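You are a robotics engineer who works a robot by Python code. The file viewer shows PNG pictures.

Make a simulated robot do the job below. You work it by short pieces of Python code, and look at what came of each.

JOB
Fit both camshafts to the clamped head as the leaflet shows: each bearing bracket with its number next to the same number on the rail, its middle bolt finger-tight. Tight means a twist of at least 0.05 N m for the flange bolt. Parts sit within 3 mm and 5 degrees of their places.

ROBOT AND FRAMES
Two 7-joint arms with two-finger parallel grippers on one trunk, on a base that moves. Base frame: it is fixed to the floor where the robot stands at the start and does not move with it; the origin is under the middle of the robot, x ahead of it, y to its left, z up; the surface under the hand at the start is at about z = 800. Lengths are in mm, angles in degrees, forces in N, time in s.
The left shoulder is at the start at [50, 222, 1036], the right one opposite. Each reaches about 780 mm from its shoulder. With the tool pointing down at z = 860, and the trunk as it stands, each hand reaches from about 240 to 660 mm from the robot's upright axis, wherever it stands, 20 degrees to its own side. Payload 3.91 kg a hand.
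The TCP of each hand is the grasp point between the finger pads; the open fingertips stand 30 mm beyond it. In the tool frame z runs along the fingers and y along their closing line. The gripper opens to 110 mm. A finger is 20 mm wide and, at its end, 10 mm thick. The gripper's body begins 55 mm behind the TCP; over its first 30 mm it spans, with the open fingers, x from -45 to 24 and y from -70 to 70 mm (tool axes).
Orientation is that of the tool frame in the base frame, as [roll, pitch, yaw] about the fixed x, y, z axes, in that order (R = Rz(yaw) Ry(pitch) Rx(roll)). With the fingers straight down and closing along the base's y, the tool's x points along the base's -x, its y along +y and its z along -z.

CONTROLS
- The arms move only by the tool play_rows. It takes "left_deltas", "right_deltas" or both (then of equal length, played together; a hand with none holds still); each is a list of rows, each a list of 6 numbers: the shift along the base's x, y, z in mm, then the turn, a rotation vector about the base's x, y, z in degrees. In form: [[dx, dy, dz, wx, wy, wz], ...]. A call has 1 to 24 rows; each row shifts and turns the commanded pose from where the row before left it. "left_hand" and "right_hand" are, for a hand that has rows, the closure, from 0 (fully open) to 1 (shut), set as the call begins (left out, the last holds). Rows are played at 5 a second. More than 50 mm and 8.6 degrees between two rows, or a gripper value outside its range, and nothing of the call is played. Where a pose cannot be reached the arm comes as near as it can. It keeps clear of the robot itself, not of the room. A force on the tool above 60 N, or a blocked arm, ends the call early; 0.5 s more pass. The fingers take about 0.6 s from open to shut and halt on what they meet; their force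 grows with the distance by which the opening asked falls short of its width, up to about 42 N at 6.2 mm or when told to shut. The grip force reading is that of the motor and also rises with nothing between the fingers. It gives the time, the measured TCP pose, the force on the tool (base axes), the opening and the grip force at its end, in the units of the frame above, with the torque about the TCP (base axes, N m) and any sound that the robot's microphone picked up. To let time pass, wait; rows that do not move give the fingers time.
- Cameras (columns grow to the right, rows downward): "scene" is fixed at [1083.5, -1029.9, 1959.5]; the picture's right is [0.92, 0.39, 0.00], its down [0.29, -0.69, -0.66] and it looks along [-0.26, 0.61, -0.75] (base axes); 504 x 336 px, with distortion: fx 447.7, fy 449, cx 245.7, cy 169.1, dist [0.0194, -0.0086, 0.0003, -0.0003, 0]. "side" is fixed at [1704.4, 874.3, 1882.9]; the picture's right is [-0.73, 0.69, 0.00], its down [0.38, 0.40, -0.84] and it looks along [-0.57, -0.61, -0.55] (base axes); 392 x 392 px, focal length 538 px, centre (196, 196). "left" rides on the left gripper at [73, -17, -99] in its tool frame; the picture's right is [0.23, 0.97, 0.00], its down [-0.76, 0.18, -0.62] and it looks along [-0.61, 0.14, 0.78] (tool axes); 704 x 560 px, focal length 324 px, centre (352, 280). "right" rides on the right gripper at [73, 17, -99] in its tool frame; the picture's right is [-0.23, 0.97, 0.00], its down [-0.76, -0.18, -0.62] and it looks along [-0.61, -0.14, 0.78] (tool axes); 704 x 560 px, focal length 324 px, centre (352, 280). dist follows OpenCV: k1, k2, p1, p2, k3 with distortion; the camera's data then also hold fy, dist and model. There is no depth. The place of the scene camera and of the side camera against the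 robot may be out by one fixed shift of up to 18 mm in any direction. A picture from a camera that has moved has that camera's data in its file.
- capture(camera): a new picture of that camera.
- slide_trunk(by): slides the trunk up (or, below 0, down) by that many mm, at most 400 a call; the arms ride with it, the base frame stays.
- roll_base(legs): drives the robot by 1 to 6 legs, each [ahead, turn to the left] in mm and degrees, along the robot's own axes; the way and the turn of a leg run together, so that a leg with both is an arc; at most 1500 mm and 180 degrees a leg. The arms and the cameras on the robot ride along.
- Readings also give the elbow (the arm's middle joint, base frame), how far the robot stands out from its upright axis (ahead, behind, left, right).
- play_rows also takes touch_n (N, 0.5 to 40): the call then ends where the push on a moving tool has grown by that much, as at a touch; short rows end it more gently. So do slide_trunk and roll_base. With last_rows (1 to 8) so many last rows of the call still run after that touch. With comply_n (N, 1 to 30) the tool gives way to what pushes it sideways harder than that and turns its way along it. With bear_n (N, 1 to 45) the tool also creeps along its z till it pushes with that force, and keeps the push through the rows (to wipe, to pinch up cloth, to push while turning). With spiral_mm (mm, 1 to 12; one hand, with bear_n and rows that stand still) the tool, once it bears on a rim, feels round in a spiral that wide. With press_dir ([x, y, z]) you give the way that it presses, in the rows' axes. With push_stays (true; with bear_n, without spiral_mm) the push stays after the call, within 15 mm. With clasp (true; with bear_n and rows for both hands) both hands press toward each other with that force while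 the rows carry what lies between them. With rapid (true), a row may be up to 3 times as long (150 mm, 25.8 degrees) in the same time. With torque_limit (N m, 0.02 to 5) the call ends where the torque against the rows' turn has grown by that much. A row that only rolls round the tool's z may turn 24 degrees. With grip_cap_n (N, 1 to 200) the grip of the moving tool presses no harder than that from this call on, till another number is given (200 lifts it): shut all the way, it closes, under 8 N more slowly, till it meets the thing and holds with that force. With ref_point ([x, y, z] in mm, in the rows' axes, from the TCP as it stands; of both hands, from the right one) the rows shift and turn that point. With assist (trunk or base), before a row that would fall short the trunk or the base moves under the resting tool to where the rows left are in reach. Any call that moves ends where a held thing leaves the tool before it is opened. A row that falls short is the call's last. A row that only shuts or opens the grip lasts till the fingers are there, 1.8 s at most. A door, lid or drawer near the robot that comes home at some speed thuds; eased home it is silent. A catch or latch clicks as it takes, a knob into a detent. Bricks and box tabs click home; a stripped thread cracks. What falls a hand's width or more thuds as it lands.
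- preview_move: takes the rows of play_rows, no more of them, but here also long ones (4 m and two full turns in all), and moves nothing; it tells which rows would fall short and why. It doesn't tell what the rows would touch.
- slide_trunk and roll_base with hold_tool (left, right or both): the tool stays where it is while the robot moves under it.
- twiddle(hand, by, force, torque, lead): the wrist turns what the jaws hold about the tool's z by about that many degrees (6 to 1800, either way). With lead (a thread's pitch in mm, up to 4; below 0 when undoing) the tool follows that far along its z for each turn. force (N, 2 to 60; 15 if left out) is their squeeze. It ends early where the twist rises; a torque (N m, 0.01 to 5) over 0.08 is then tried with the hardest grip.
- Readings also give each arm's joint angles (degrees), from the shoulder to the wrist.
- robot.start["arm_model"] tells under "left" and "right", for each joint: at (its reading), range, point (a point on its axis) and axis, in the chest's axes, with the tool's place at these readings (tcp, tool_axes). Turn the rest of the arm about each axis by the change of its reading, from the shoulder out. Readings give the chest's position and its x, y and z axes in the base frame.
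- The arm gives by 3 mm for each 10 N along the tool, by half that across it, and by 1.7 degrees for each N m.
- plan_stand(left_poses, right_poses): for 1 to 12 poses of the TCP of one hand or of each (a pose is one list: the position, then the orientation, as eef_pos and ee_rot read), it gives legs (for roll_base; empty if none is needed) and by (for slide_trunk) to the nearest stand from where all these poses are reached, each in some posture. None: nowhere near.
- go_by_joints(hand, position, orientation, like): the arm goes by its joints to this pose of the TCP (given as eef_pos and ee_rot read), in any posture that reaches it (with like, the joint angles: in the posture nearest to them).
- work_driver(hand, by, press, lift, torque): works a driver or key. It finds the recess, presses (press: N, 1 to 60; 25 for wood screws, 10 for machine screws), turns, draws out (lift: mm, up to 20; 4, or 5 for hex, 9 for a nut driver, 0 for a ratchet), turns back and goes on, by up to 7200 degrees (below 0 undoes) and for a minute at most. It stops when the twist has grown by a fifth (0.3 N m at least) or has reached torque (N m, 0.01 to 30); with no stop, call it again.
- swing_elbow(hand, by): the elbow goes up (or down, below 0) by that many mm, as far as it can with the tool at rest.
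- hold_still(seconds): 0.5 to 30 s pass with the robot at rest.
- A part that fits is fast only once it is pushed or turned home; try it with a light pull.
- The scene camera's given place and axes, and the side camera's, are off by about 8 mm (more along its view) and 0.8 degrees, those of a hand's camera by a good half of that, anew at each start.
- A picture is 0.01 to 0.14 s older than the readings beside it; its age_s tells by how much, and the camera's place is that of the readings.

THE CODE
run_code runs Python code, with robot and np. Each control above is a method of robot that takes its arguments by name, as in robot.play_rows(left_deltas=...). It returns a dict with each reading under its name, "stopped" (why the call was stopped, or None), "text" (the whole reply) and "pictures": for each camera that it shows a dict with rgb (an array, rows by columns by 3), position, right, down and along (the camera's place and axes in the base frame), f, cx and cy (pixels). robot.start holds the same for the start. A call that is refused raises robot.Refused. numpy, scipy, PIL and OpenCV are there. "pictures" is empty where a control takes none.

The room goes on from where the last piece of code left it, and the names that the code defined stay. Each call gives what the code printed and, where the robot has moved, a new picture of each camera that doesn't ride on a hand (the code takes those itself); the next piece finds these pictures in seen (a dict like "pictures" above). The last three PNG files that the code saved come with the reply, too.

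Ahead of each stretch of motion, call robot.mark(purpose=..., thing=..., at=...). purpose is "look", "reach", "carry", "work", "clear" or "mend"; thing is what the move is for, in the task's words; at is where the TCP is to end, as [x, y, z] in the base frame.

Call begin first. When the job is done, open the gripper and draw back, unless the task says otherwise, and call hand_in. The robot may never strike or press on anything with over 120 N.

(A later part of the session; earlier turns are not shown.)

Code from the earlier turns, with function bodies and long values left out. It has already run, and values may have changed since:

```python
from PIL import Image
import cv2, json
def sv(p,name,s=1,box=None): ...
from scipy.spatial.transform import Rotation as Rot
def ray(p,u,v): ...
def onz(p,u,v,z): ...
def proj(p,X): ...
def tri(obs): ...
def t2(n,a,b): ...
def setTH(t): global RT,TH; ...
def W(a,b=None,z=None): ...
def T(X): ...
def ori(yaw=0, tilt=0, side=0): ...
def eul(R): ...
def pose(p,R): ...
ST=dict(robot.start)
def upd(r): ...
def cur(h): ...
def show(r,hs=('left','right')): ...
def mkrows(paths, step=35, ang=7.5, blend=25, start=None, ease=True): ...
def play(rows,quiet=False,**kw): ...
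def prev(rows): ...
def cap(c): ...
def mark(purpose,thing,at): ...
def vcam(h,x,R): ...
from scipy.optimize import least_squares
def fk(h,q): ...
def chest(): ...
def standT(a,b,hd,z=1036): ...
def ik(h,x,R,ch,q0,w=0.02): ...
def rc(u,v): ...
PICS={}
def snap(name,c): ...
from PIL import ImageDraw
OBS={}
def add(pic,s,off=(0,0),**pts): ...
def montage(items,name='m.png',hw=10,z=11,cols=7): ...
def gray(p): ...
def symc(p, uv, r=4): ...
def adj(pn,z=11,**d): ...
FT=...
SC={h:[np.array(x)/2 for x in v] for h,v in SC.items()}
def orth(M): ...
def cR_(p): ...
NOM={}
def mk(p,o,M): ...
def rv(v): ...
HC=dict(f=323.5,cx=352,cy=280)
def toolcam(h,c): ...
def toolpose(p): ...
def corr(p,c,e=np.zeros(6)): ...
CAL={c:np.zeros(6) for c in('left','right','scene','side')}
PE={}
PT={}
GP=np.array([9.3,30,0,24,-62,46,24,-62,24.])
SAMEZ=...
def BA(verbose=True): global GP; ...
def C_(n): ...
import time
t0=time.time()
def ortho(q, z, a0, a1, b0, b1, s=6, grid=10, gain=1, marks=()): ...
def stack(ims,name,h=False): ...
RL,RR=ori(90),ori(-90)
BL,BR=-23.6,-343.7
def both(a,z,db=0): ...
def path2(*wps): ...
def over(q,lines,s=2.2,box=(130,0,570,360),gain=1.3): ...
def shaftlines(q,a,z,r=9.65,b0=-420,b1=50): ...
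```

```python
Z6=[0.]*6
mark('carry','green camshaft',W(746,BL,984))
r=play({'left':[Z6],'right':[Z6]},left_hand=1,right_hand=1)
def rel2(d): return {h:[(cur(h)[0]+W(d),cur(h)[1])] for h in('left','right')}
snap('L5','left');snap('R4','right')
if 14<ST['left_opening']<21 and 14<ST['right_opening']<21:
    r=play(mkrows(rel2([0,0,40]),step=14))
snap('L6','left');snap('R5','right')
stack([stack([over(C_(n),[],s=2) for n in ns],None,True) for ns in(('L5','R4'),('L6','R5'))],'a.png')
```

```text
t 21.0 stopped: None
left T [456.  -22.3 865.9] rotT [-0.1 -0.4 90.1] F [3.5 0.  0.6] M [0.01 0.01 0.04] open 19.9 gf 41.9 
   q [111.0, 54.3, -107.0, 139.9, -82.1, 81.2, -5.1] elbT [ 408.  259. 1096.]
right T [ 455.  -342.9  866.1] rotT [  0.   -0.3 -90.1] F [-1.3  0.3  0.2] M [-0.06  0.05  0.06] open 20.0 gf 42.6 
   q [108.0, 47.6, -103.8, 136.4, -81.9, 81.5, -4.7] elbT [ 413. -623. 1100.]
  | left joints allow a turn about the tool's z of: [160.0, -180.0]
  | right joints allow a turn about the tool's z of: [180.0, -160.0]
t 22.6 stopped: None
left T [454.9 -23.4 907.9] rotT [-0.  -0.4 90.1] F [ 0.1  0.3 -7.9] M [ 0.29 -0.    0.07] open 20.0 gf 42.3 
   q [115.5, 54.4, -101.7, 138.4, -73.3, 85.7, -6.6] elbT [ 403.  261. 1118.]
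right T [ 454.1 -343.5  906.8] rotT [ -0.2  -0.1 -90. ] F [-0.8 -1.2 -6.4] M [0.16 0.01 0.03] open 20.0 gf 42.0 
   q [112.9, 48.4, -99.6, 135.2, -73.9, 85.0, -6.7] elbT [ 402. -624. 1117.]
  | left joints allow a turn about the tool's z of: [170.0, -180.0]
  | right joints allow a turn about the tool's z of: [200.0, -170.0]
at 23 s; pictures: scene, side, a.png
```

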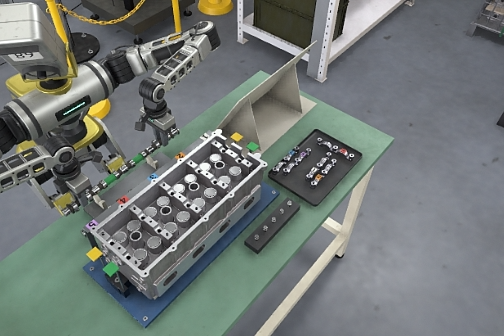

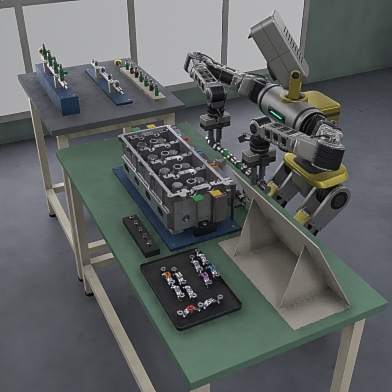

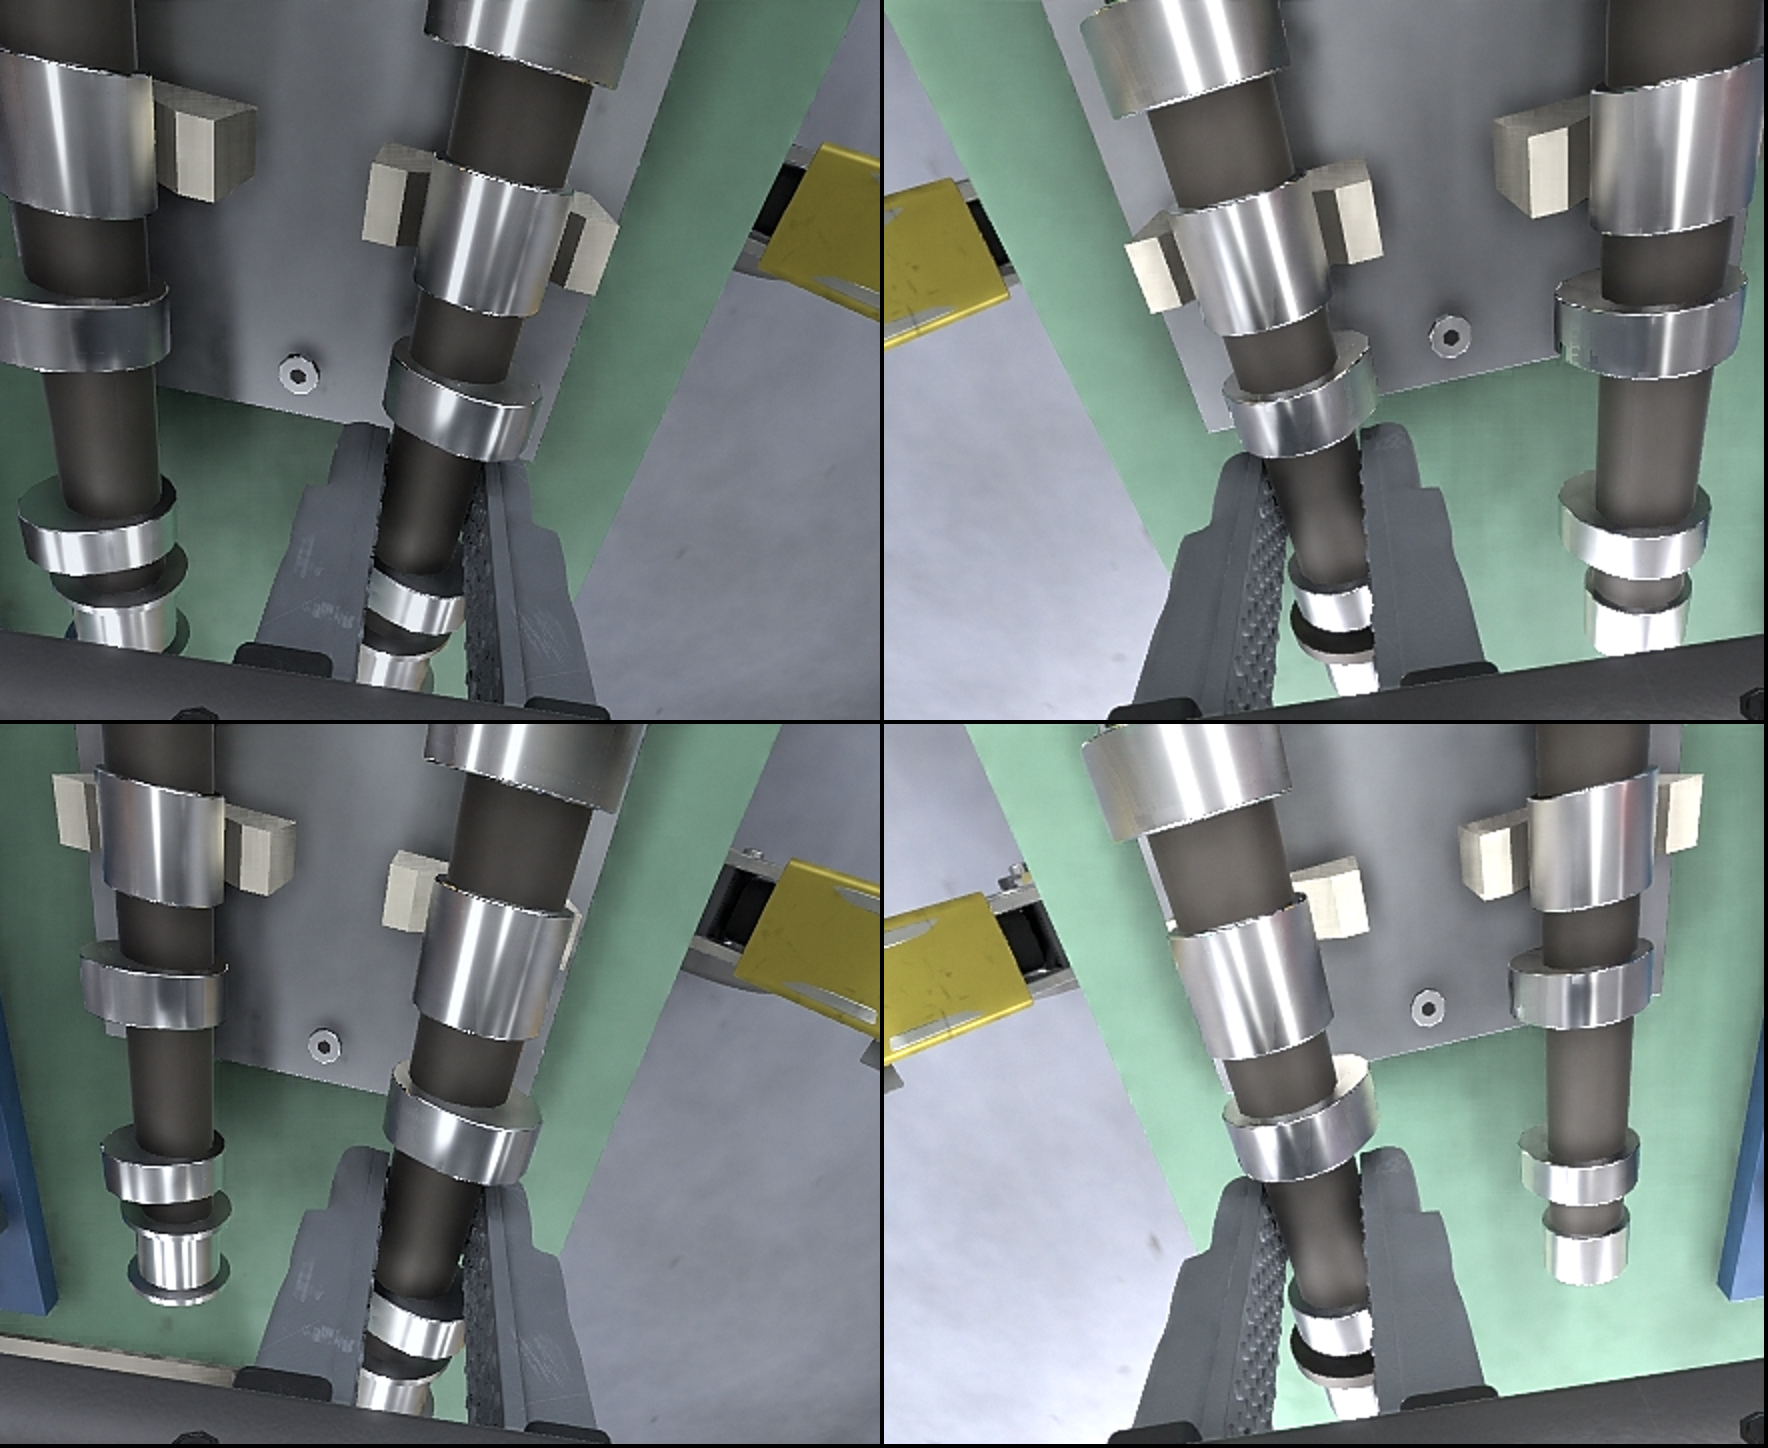

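```python
def relp(*ds): return {h:[(cur(h)[0]+W(d),cur(h)[1]) for d in ds] for h in('left','right')}
r=play(mkrows(relp([70,0,128],[250,0,128],[291,0,109]),step=28,blend=60))
snap('L7','left');snap('R6','right')
sv(PICS['L7'],'l.png',2.2,(0,0,704,400));sv(PICS['R6'],'r.png',2.2,(0,0,704,400))
```

```text
t 25.9 stopped: None
left T [ 747.4  -22.5 1015.6] rotT [ 0.2  0.4 89.7] F [ 1.1  2.8 -7.8] M [-0.21 -0.01 -0.11] open 19.9 gf 42.3 
   q [111.8, 18.5, -100.0, 46.6, -72.4, 102.0, -60.4] elbT [ 495.  101. 1143.]
right T [ 747.9 -343.2 1013.8] rotT [ -0.2   0.  -89.9] F [-0.5 -1.9 -7.4] M [0.18 0.01 0.12] open 20.0 gf 42.0 
   q [110.4, 10.5, -98.8, 38.9, -73.5, 102.5, -63.0] elbT [ 488. -455. 1136.]
  | left joints allow a turn about the tool's z of: [110.0, -240.0]
  | right joints allow a turn about the tool's z of: [240.0, -110.0]
at 26 s; pictures: scene, side, l.png, r.png
```

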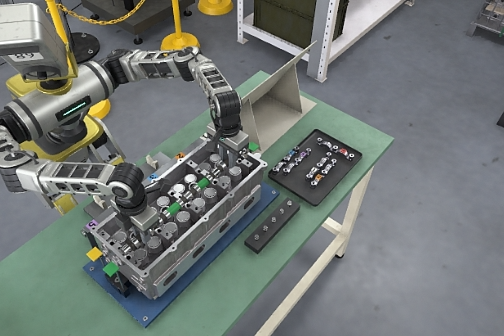

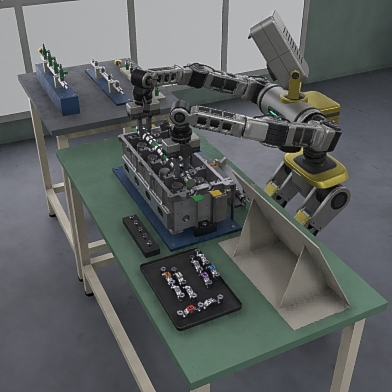

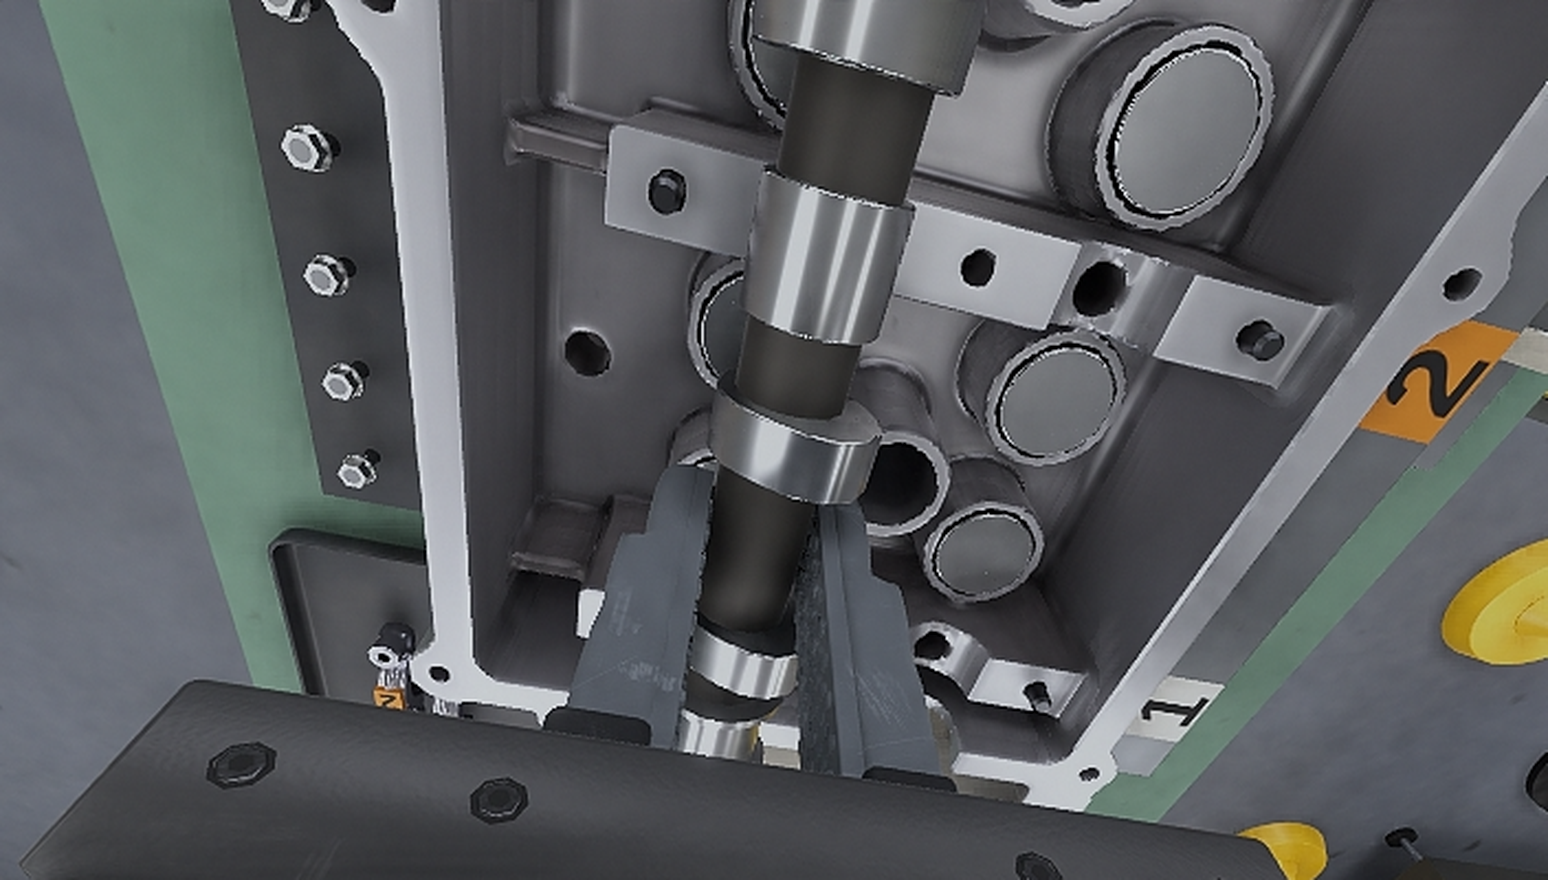

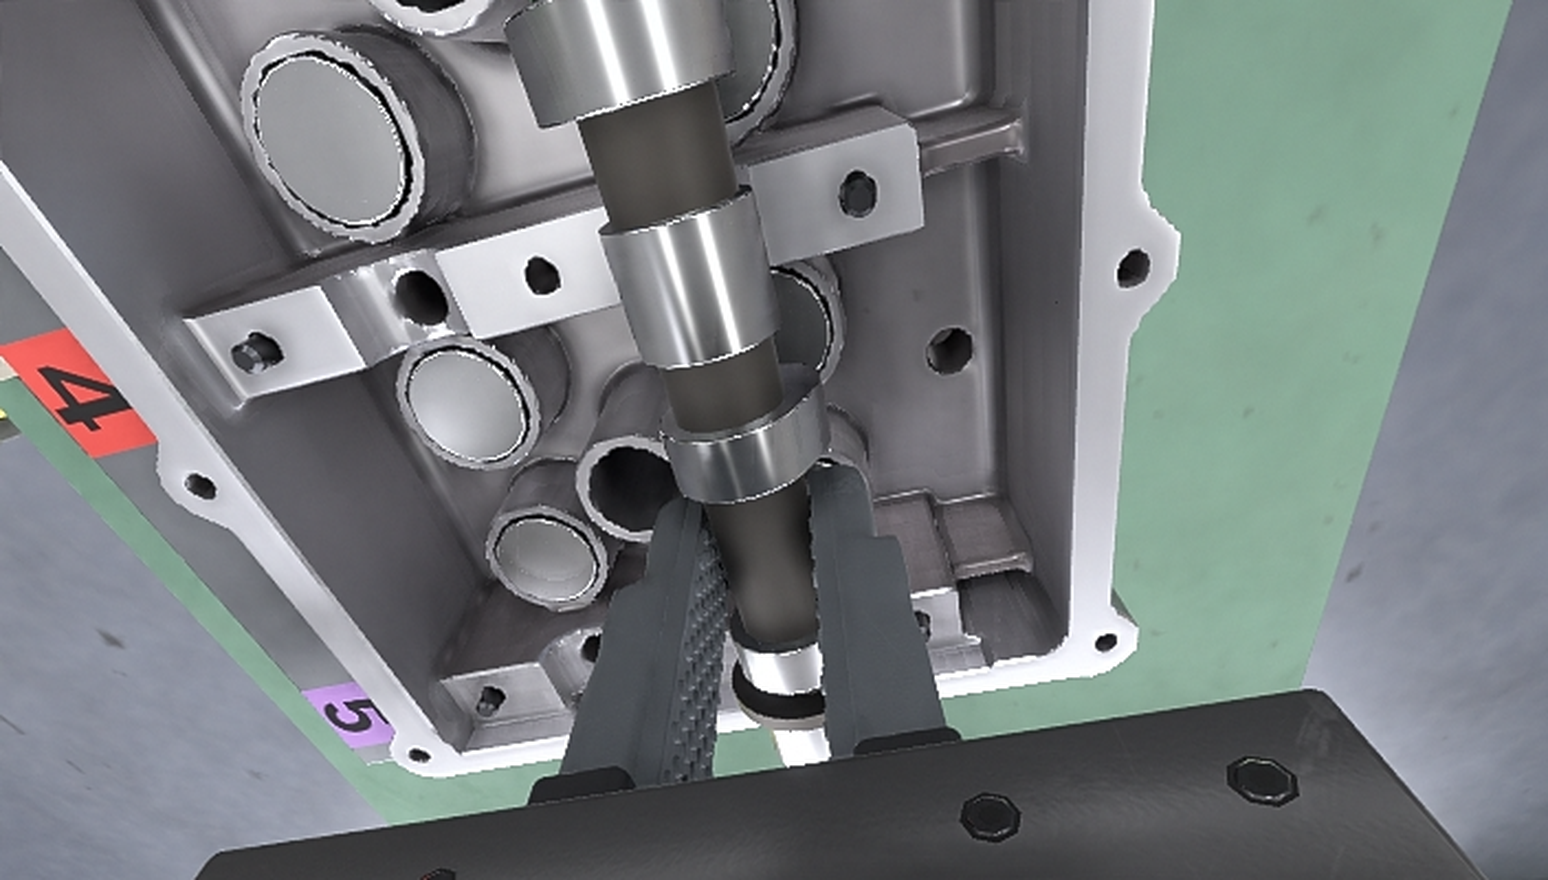

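```python
def addc(pic,s,r,off=(0,0),**pts):
    for k,(u,v) in pts.items(): OBS[(pic,k)]=symc(PICS[pic],(off[0]+u/s,off[1]+v/s),r)
addc('L7',2.2,11,m2=(978,268),rimN2=(1463,284));addc('L7',2.2,6,rimN1=(1089,774),rimF1=(439,674))
addc('R6',2.2,11,m4=(541,275),rimF4=(1132,268));addc('R6',2.2,7,rimN4=(200,485),rimN5=(418,755),rimF5=(1106,642))
addc('L4',2,8,(130,0),rackL=(293,374));addc('R3',2,8,(130,0),rackR=(1450-884,338))
addc('L6',2,7,(130,0),rackL=(324,1047-724));addc('R5',2,7,(130,0),rackR=(1428-884,1009-724))
addc('L5',2,8,(130,0),rackL=(298,376));addc('R4',2,8,(130,0),rackR=(1451-884,338))
BA()
stack([ortho(C_('L7'),959.6,635,795,-100,65,5.5,gain=1.3),ortho(C_('R6'),959.6,635,795,-430,-270,5.5,gain=1.1)],'a.png',True)
stack([ortho(C_('L6'),842.3,500,550,-100,55,10,grid=5,gain=1.5),ortho(C_('L3'),842.3,430,480,-100,55,10,grid=5,gain=1.5),ortho(C_('L4'),842.3,430,480,-100,55,10,grid=5,gain=1.5)],'b.png')
```

```text
rms 0.17461042797974938 big []
left [ 4.82  4.12 -2.81  0.38  0.07  0.4 ]
right [ 1.68  1.92 -0.32  0.04  0.43 -0.12]
scene [ -6.41  16.29 -25.29   0.1   -0.56   0.11]
side [-0.  0. -0.  0.  0. -0.]
GP [  9.67  30.24   0.59  23.49 -63.51  45.68  23.35 -63.41  25.13]
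L0 [ 0.07  0.   -0.15  0.02 -0.01 -0.  ]
L3 [ 0.27  0.29  0.07  0.01 -0.01  0.01]
L4 [-0.18 -0.02 -0.06 -0.    0.   -0.  ]
L5 [-0.17 -0.03 -0.06 -0.    0.   -0.  ]
L6 [-0.07 -0.23 -0.09 -0.01  0.   -0.  ]
L7 [ 0.26 -0.2  -0.25  0.   -0.01  0.01]
R0 [-0.16 -0.12  0.27 -0.04  0.05  0.01]
R1 [-0.02  0.29  0.41  0.05 -0.05  0.01]
R2 [ 0.46  0.13 -0.04  0.01 -0.03 -0.01]
R3 [-0.08 -0.12  0.05 -0.    0.   -0.  ]
R4 [-0.26 -0.08  0.04 -0.    0.   -0.  ]
R5 [ 0.02 -0.17  0.05 -0.   -0.   -0.  ]
R6 [-0.1   0.26 -0.2  -0.   -0.   -0.02]
grnL [745.   91.2 962.4]; grnR [ 745.2 -445.8  962.4]; l2a [593.8 -90.3 958.6]; l2b [594.1 -64.2 958.6]; l4a [ 594.1 -304.9  958.6]; l4b [ 593.9 -278.6  958.6]; l5a [ 593.9 -408.9  958.6]; l5b [ 594.2 -382.5  958.6]; leaf [503.8 132.  804.5]; m1 [714.2  29.9 960.2]; m2 [713.8 -76.9 960.2]; m3 [ 713.9 -184.9  960.2]; m4 [ 714.2 -291.7  960.2]; m5 [ 714.5 -395.9  960.2]; plateFL [835.7  91.4 814. ]; plateFR [ 835.3 -447.5  814. ]; plateNL [615.1  91.9 814. ]; plateNR [ 615.5 -447.6  814. ]; rackL [489.9 -30.  813.5]; rackR [ 490.1 -325.9  813.5]; rimF1 [822.5  50.1 972.1]; rimF2 [822.  -95.7 972.1]; rimF3 [ 822.7 -197.5  972.1]; rimF4 [ 823.  -312.7  972.1]; rimF5 [ 823.1 -403.3  972.1]; rimN1 [626.9  50.1 972.1]; rimN2 [627.  -95.9 972.1]; rimN3 [ 627.  -197.8  972.1]; rimN4 [ 627.3 -312.8  972.1]; rimN5 [ 627.1 -403.9  972.1]; rkFR [ 554.2 -337.9  809.4]; rkNL [425.3 -18.4 809.4]; rkNR [ 426.  -338.2  809.4]; t1 [713.6 -23.3 953.9]; t2 [ 713.8 -130.7  954. ]; t3 [ 713.5 -238.2  953.9]; t4 [ 714.  -343.4  953.9]; yelL [680.5  90.9 962.4]; yelR [ 682.1 -446.4  962.4]
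at 26 s; pictures: a.png, b.png
```

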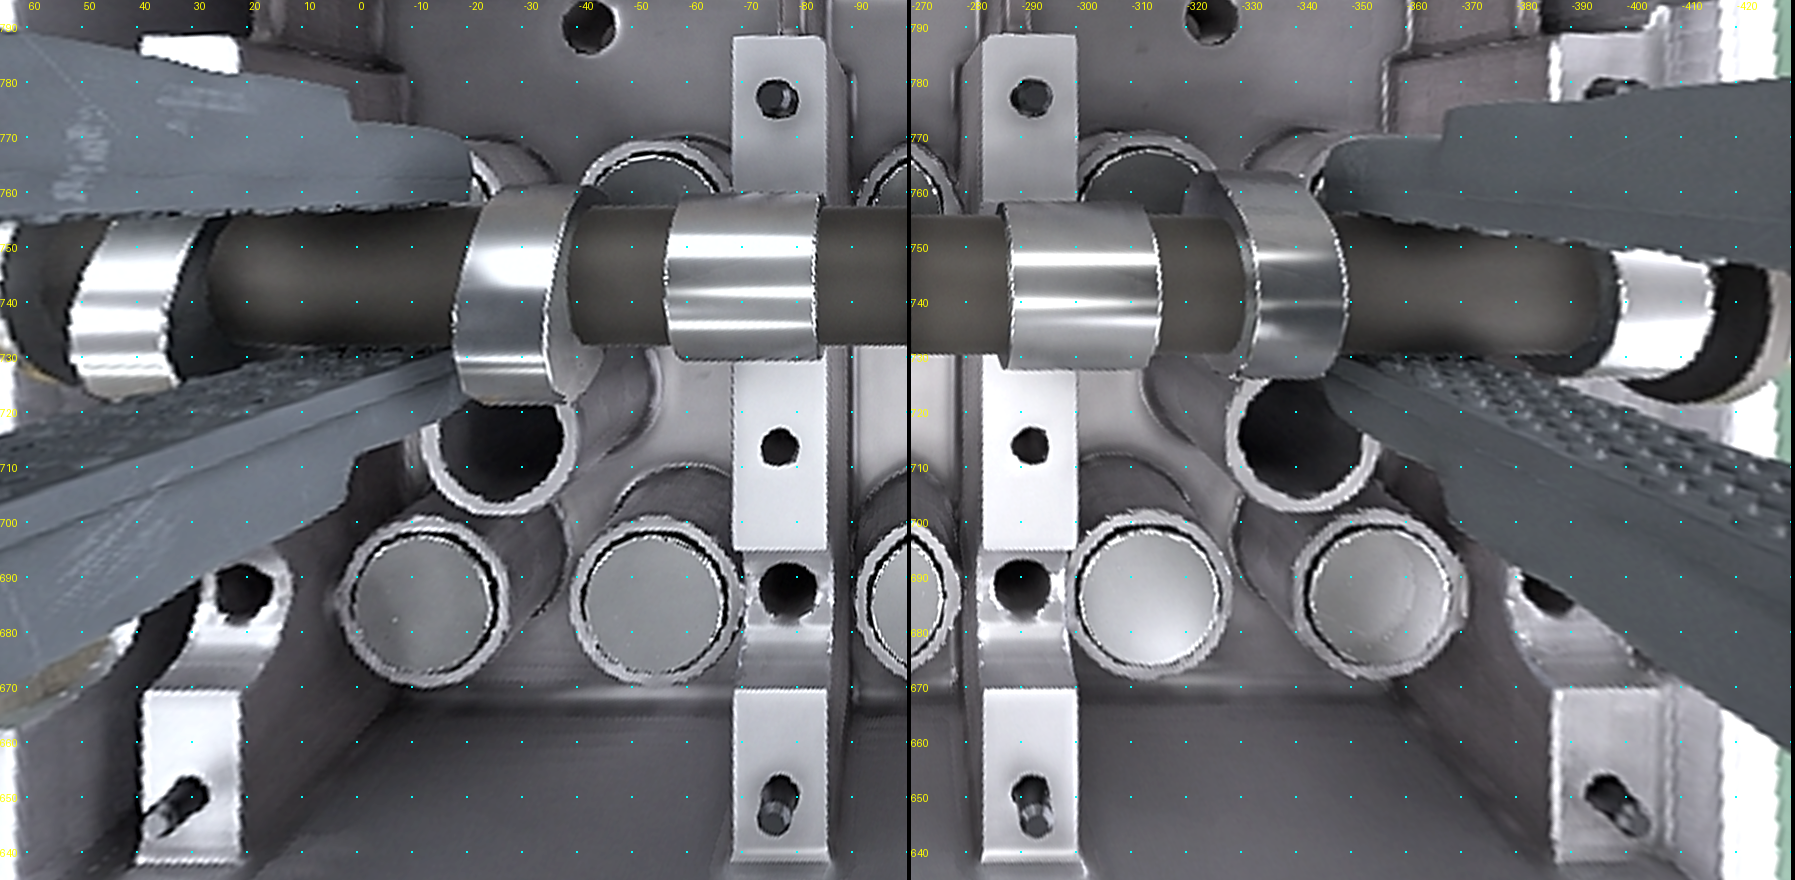

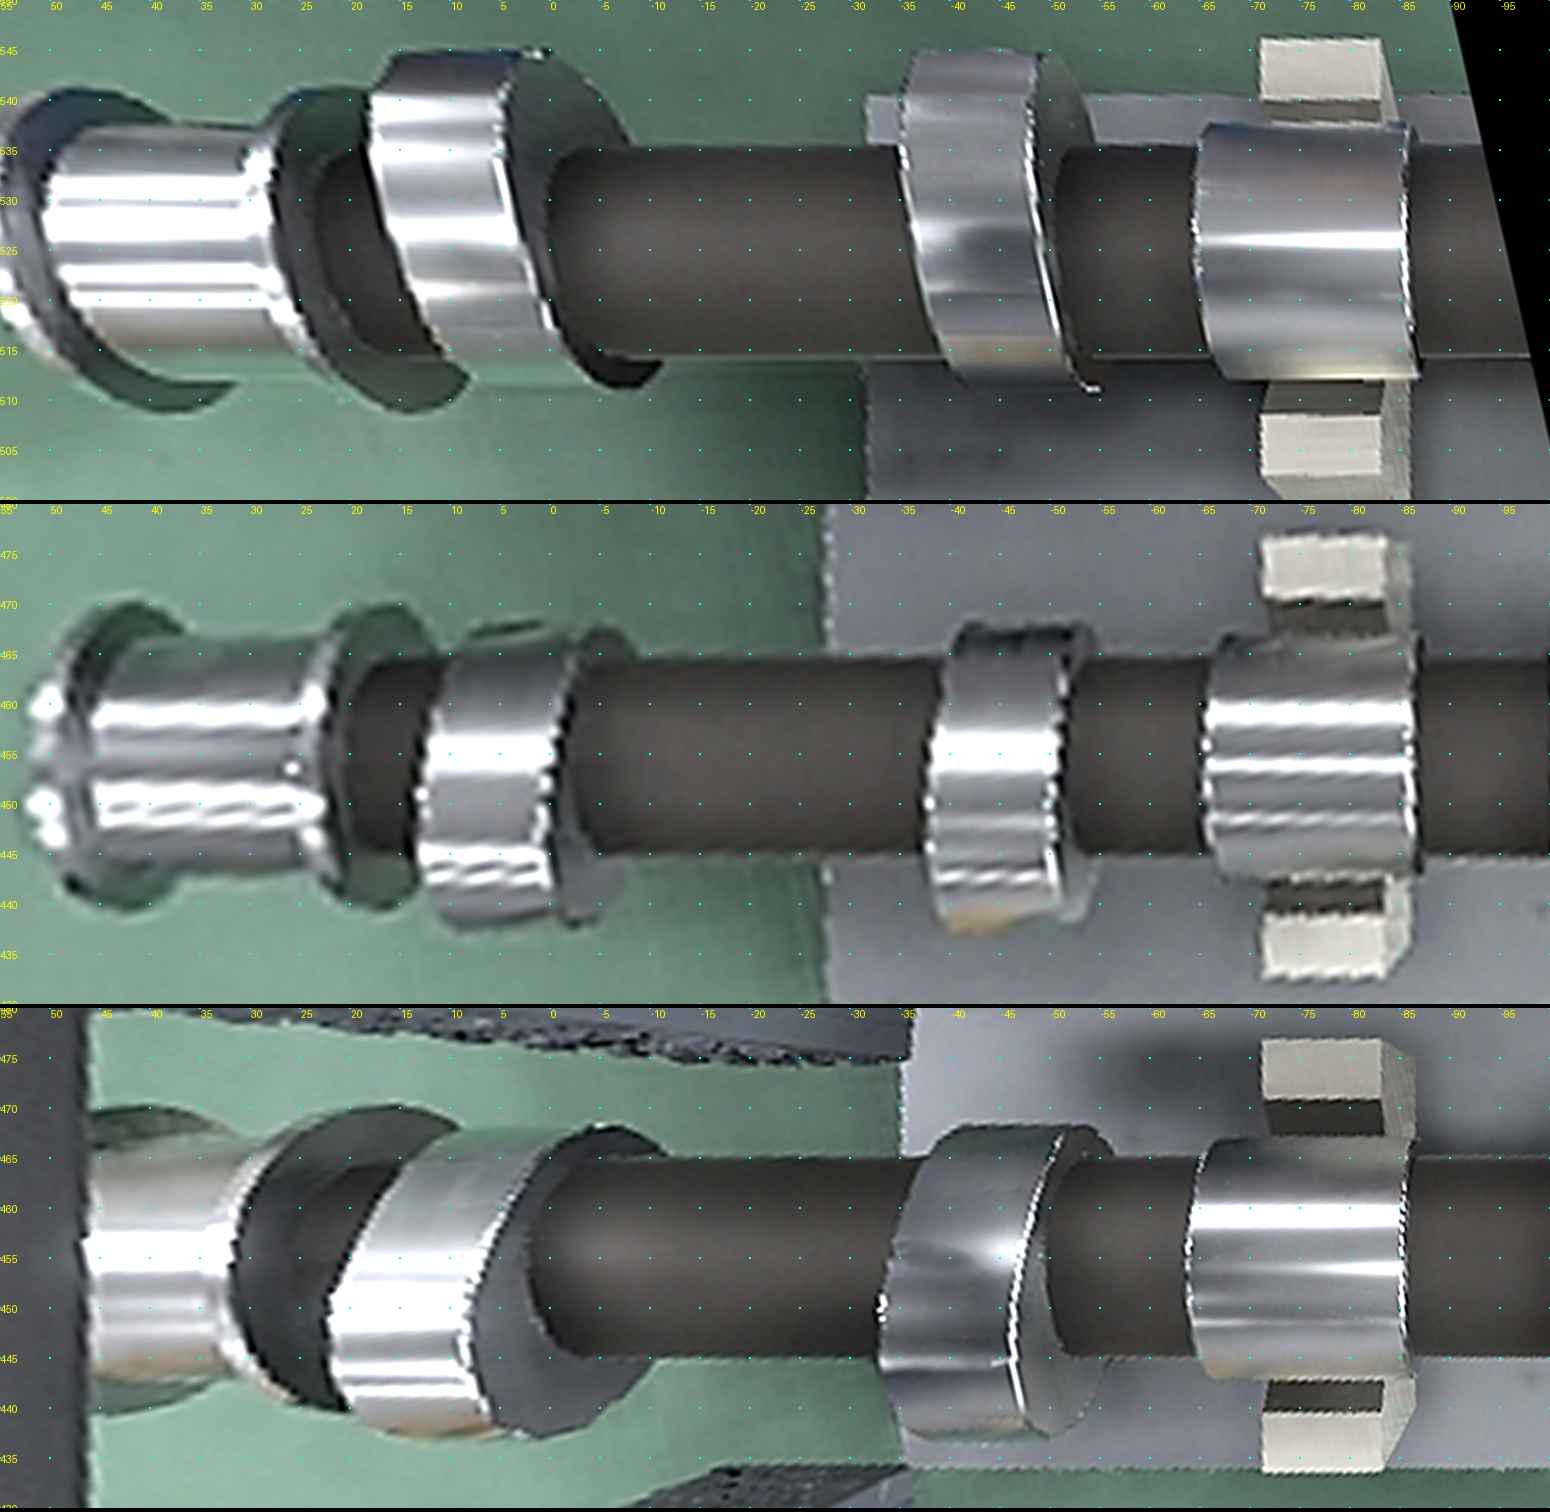

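```python
def held(n0,n1,X):
    a,b=C_(n0),C_(n1);return T(b['tcpc']+b['Rc']@(a['Rc'].T@(X-a['tcpc'])))
sl=held('L5','L7',W(455,BL,842.6));sr=held('R4','R6',W(455,BR,842.6));print(sl,sr)
print(held('L5','L7',W(455,-76.8,842.6)),held('R4','R6',W(455,-291.6,842.6)))
db=-((sl[1]-BL)+(sr[1]-BR))/2
dl=np.array([745.4-sl[0],db,970-sl[2]]);dr=np.array([745.6-sr[0],db,970-sr[2]]);print(dl,dr)
def rows_of(ds): return [[float(x) for x in W(d[:3])]+([float(x) for x in W(d[3:])] if len(d)>3 else [0,0,0]) for d in ds]
def down(d,n,st): return rows_of([d*[.6,.6,.25],d*[.4,.4,.3],d*[0,0,.25],d*[0,0,.2]]+[[0,0,-st]]*n)
r=play({'left':down(dl,7,1.8),'right':down(dr,7,1.8)},touch_n=6)
snap('L8','left');snap('R7','right')
print(held('L5','L8',W(455,BL,842.6)),held('R4','R7',W(455,BR,842.6)))
stack([over(C_(n),[],s=2) for n in('L8','R7')],'a.png',True)
```

```text
[748.3 -24.2 991.9] [ 747.7 -344.4  990.3]
[748.1 -77.4 992.6] [ 747.5 -292.3  990.6]
[ -2.9   0.7 -21.9] [ -2.1   0.7 -20.3]
t 28.8 stopped: stopped in row 11 (left hand): the force on the tool changed by as much as was asked; the commanded pose now lies on the row's line, as far along as the tool got
left T [744.3 -22.  986.6] rotT [ 0.   0.5 90. ] F [ 1.1  0.4 -5.9] M [-0.05 -0.01  0.02] open 19.9 gf 41.9 
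   q [109.6, 21.8, -100.3, 53.4, -73.4, 98.3, -57.1] elbT [ 496.  116. 1128.]
right T [ 744.8 -342.6  985.7] rotT [  0.1  -0.4 -90.1] F [ 2.6 -1.6 -3.3] M [-0.03 -0.05  0.07] open 20.0 gf 42.0 
   q [108.4, 13.5, -99.1, 46.0, -74.3, 99.1, -59.3] elbT [ 489. -471. 1127.]
  | left joints allow a turn about the tool's z of: [110.0, -230.0]
  | right joints allow a turn about the tool's z of: [230.0, -110.0]
  | stopped in row 11 (left hand): the force on the tool changed by as much as was asked; the commanded pose now lies on the row's line, as far along as the tool got
[745.  -23.8 963. ] [ 745.4 -343.   962.7]
at 29 s; pictures: scene, side, a.png
```

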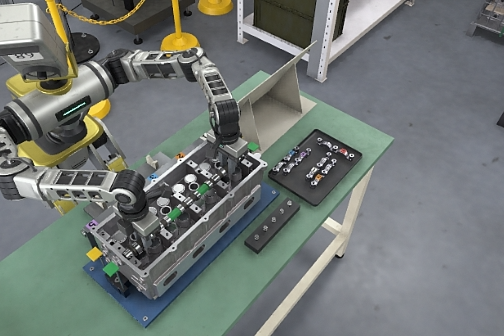

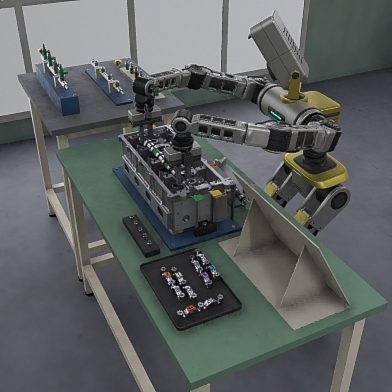

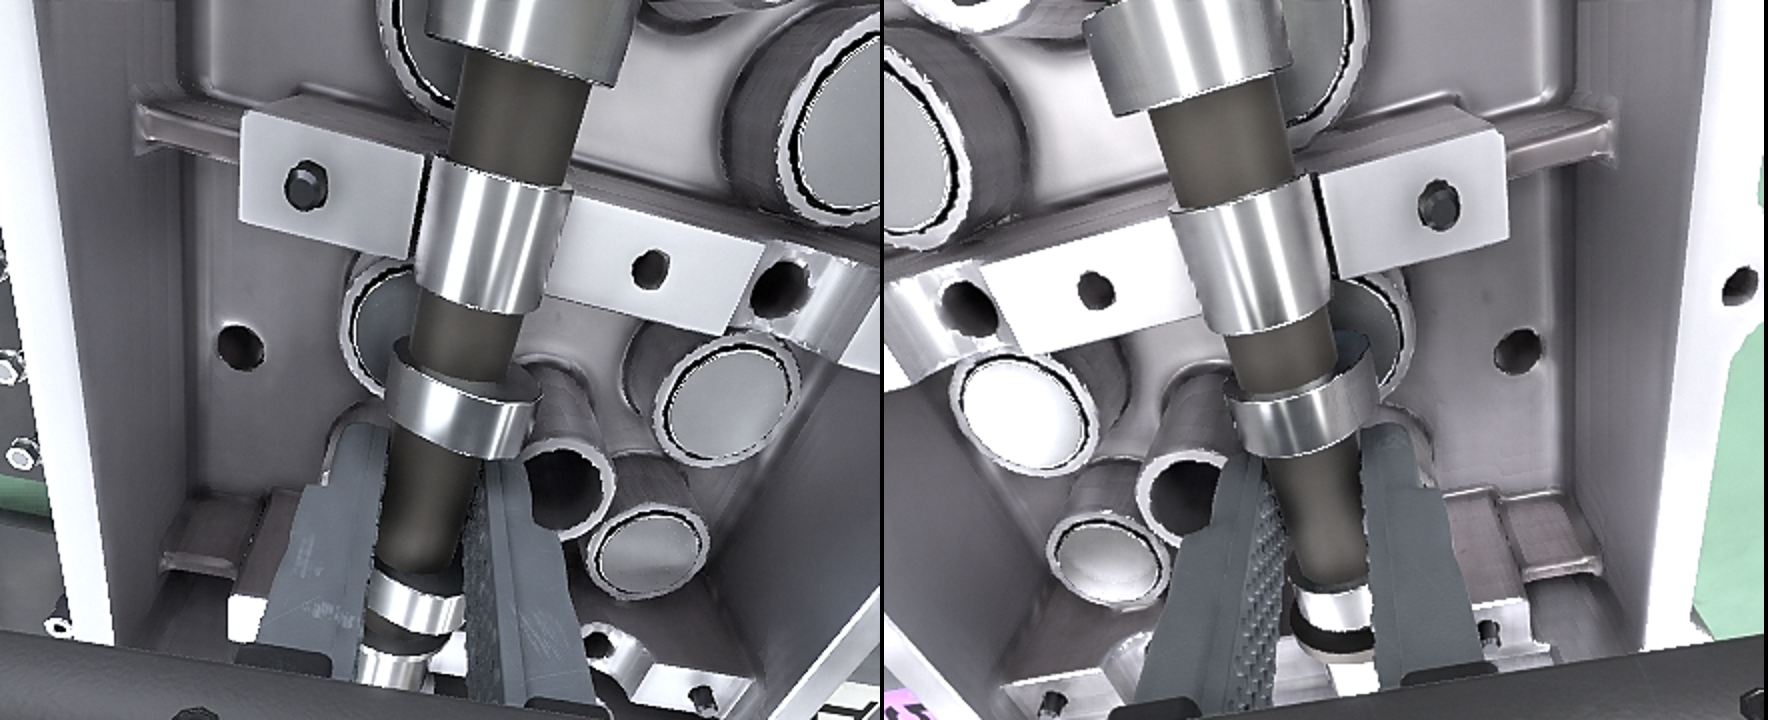

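```python
rr=rows_of([[0.6,0,-1],[0,0,-1.2],[0,0,-1.2],[0,0,-1]])
r=play({'left':rr,'right':rr},touch_n=14)
snap('L9','left');snap('R8','right')
print(held('L5','L9',W(455,BL,842.6)),held('R4','R8',W(455,BR,842.6)))
stack([ortho(C_('L9'),960.2,700,795,-100,60,5.5,gain=1.2),ortho(C_('R8'),960.2,700,795,-430,-270,5.5,gain=1.)],'a.png',True)
```

```text
t 29.9 stopped: None
left T [744.2 -22.  986.6] rotT [-0.1  0.5 90. ] F [2.2 1.3 3.6] M [ 0.01  0.08 -0.04] open 19.9 gf 41.7 
   q [109.5, 21.7, -100.2, 53.4, -73.5, 98.1, -57.1] elbT [ 494.  118. 1128.]
right T [ 744.7 -342.6  985.7] rotT [  0.2  -0.4 -90.2] F [7.3 2.  2.1] M [-0.08  0.08  0.06] open 20.0 gf 42.0 
   q [108.3, 13.6, -99.1, 46.0, -74.4, 98.9, -59.4] elbT [ 489. -471. 1124.]
  | left joints allow a turn about the tool's z of: [110.0, -230.0]
  | right joints allow a turn about the tool's z of: [230.0, -110.0]
[744.9 -23.8 963. ] [ 744.6 -343.7  962.6]
at 30 s; pictures: scene, side, a.png
```

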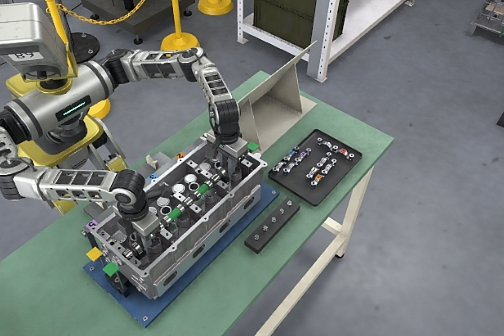

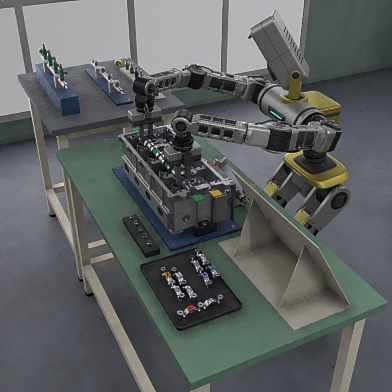

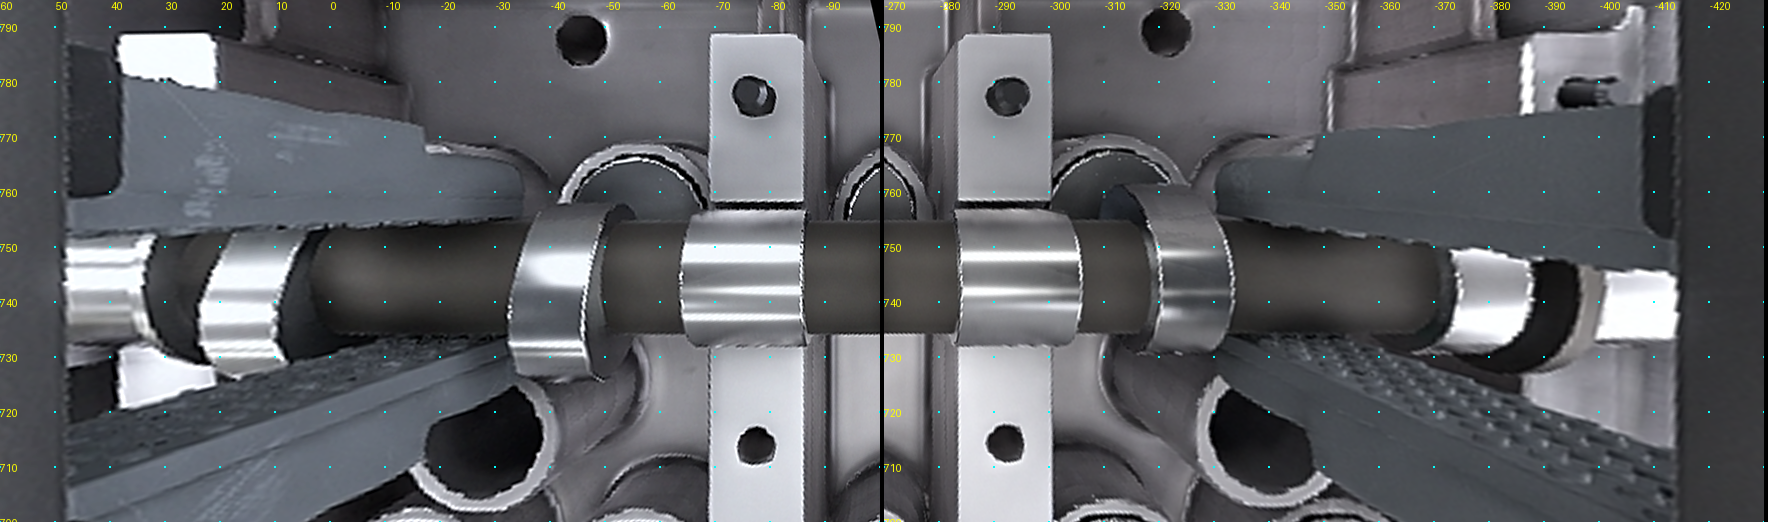

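```python
mark('clear','green camshaft',W(745,BL,1022))
rr=rows_of([[0.5,0,1],[0,0,1],[0,0,3],[0,0,10],[0,0,15],[0,0,10]])
r=play({'left':rr,'right':rr},left_hand=0.68,right_hand=0.68)
snap('L10','left');snap('R9','right')
stack([stack([ortho(C_('L10'),960.2,700,795,-100,60,5.5,gain=1.2),ortho(C_('R9'),960.2,700,795,-430,-270,5.5,gain=1.)],None,True),stack([over(C_(n),[],s=2,gain=1.1) for n in('L10','R9')],None,True)],'a.png')
```

```text
t 31.7 stopped: None
left T [ 744.3  -21.2 1021.4] rotT [ 0.  0. 90.] F [-0.3 -0.2 -0.3] M [-0.    0.04  0.  ] open 34.9 gf 0.0 
   q [112.2, 19.1, -99.4, 47.8, -73.0, 102.6, -59.6] elbT [ 495.  103. 1142.]
right T [ 745.8 -342.2 1021.9] rotT [  0.2  -0.4 -90.2] F [-0.4 -0.7  0.2] M [-0.03  0.01  0.01] open 34.6 gf 0.0 
   q [111.0, 10.3, -98.2, 38.8, -73.9, 103.3, -62.7] elbT [ 488. -452. 1142.]
  | left joints allow a turn about the tool's z of: [110.0, -240.0]
  | right joints allow a turn about the tool's z of: [240.0, -110.0]
at 32 s; pictures: scene, side, a.png
```

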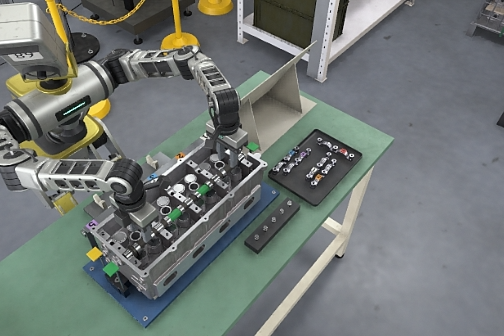

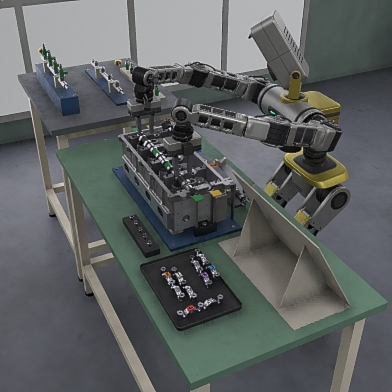

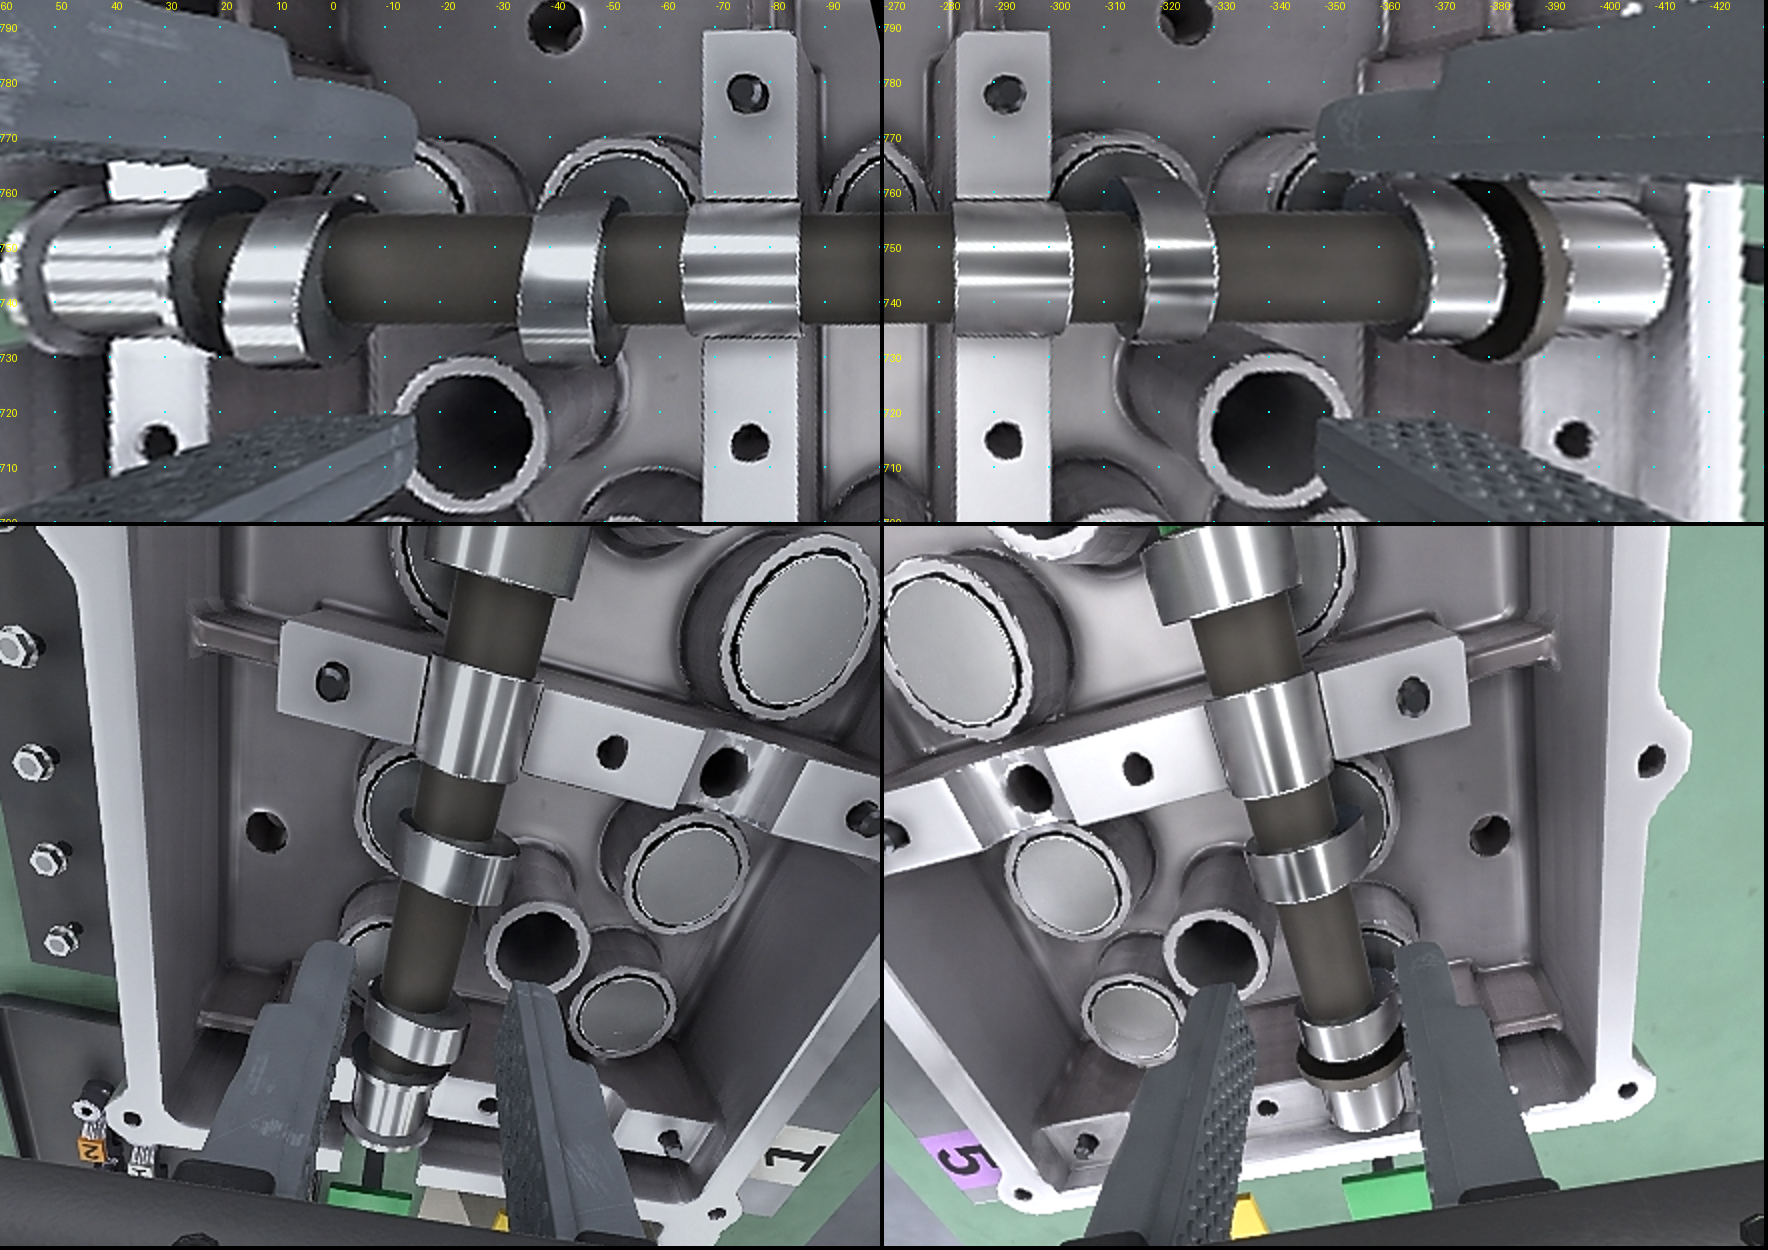

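```python
RL,RR=ori(90,10),ori(-90,10)
zt=T(RL[:,2]);ga,gz=524.9-23.5*zt[0],842.6-23.5*zt[2];print(ga,gz)
rows=mkrows(path2((715,1032),(545,1032),(ga-11,gz+62),(ga,gz)),step=32,blend=50);prev(rows)
mark('reach','yellow camshaft',W(ga,BL,gz))
r=play(rows,left_hand=0.62,right_hand=0.62)
snap('L11','left');snap('R10','right')
stack([over(C_(n),shaftlines(C_(n),524.9,842.6,10),s=2) for n in('L11','R10')],'a.png',True)
for n,b in(('L11',BL),('R10',BR)):
    q=C_(n);print(q['Rc'].T@(W(524.9,b,842.6)-q['tcpc']))
```

```text
520.8192678248271 865.7429821957869
preview: every row is in reach
t 35.0 stopped: None
left T [521.4 -23.3 865. ] rotT [-10.    0.   90.1] F [ 0.4 -0.1 -0.2] M [-0.03 -0.02 -0.01] open 41.6 gf 0.0 
   q [110.2, 52.4, -108.2, 132.7, -92.3, 78.7, -8.9] elbT [ 419.  254. 1095.]
right T [ 520.3 -344.9  865.3] rotT [  9.6   0.2 -90.1] F [ 0.5  0.1 -0.8] M [0.01 0.03 0.02] open 41.8 gf 0.0 
   q [107.8, 46.8, -105.5, 129.5, -91.7, 78.6, -9.5] elbT [ 415. -619. 1096.]
  | left joints allow a turn about the tool's z of: [160.0, -180.0]
  | right joints allow a turn about the tool's z of: [180.0, -160.0]
[-0.5  0.4 23. ]
[ 1.7  0.6 22.9]
at 35 s; pictures: scene, side, a.png
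```

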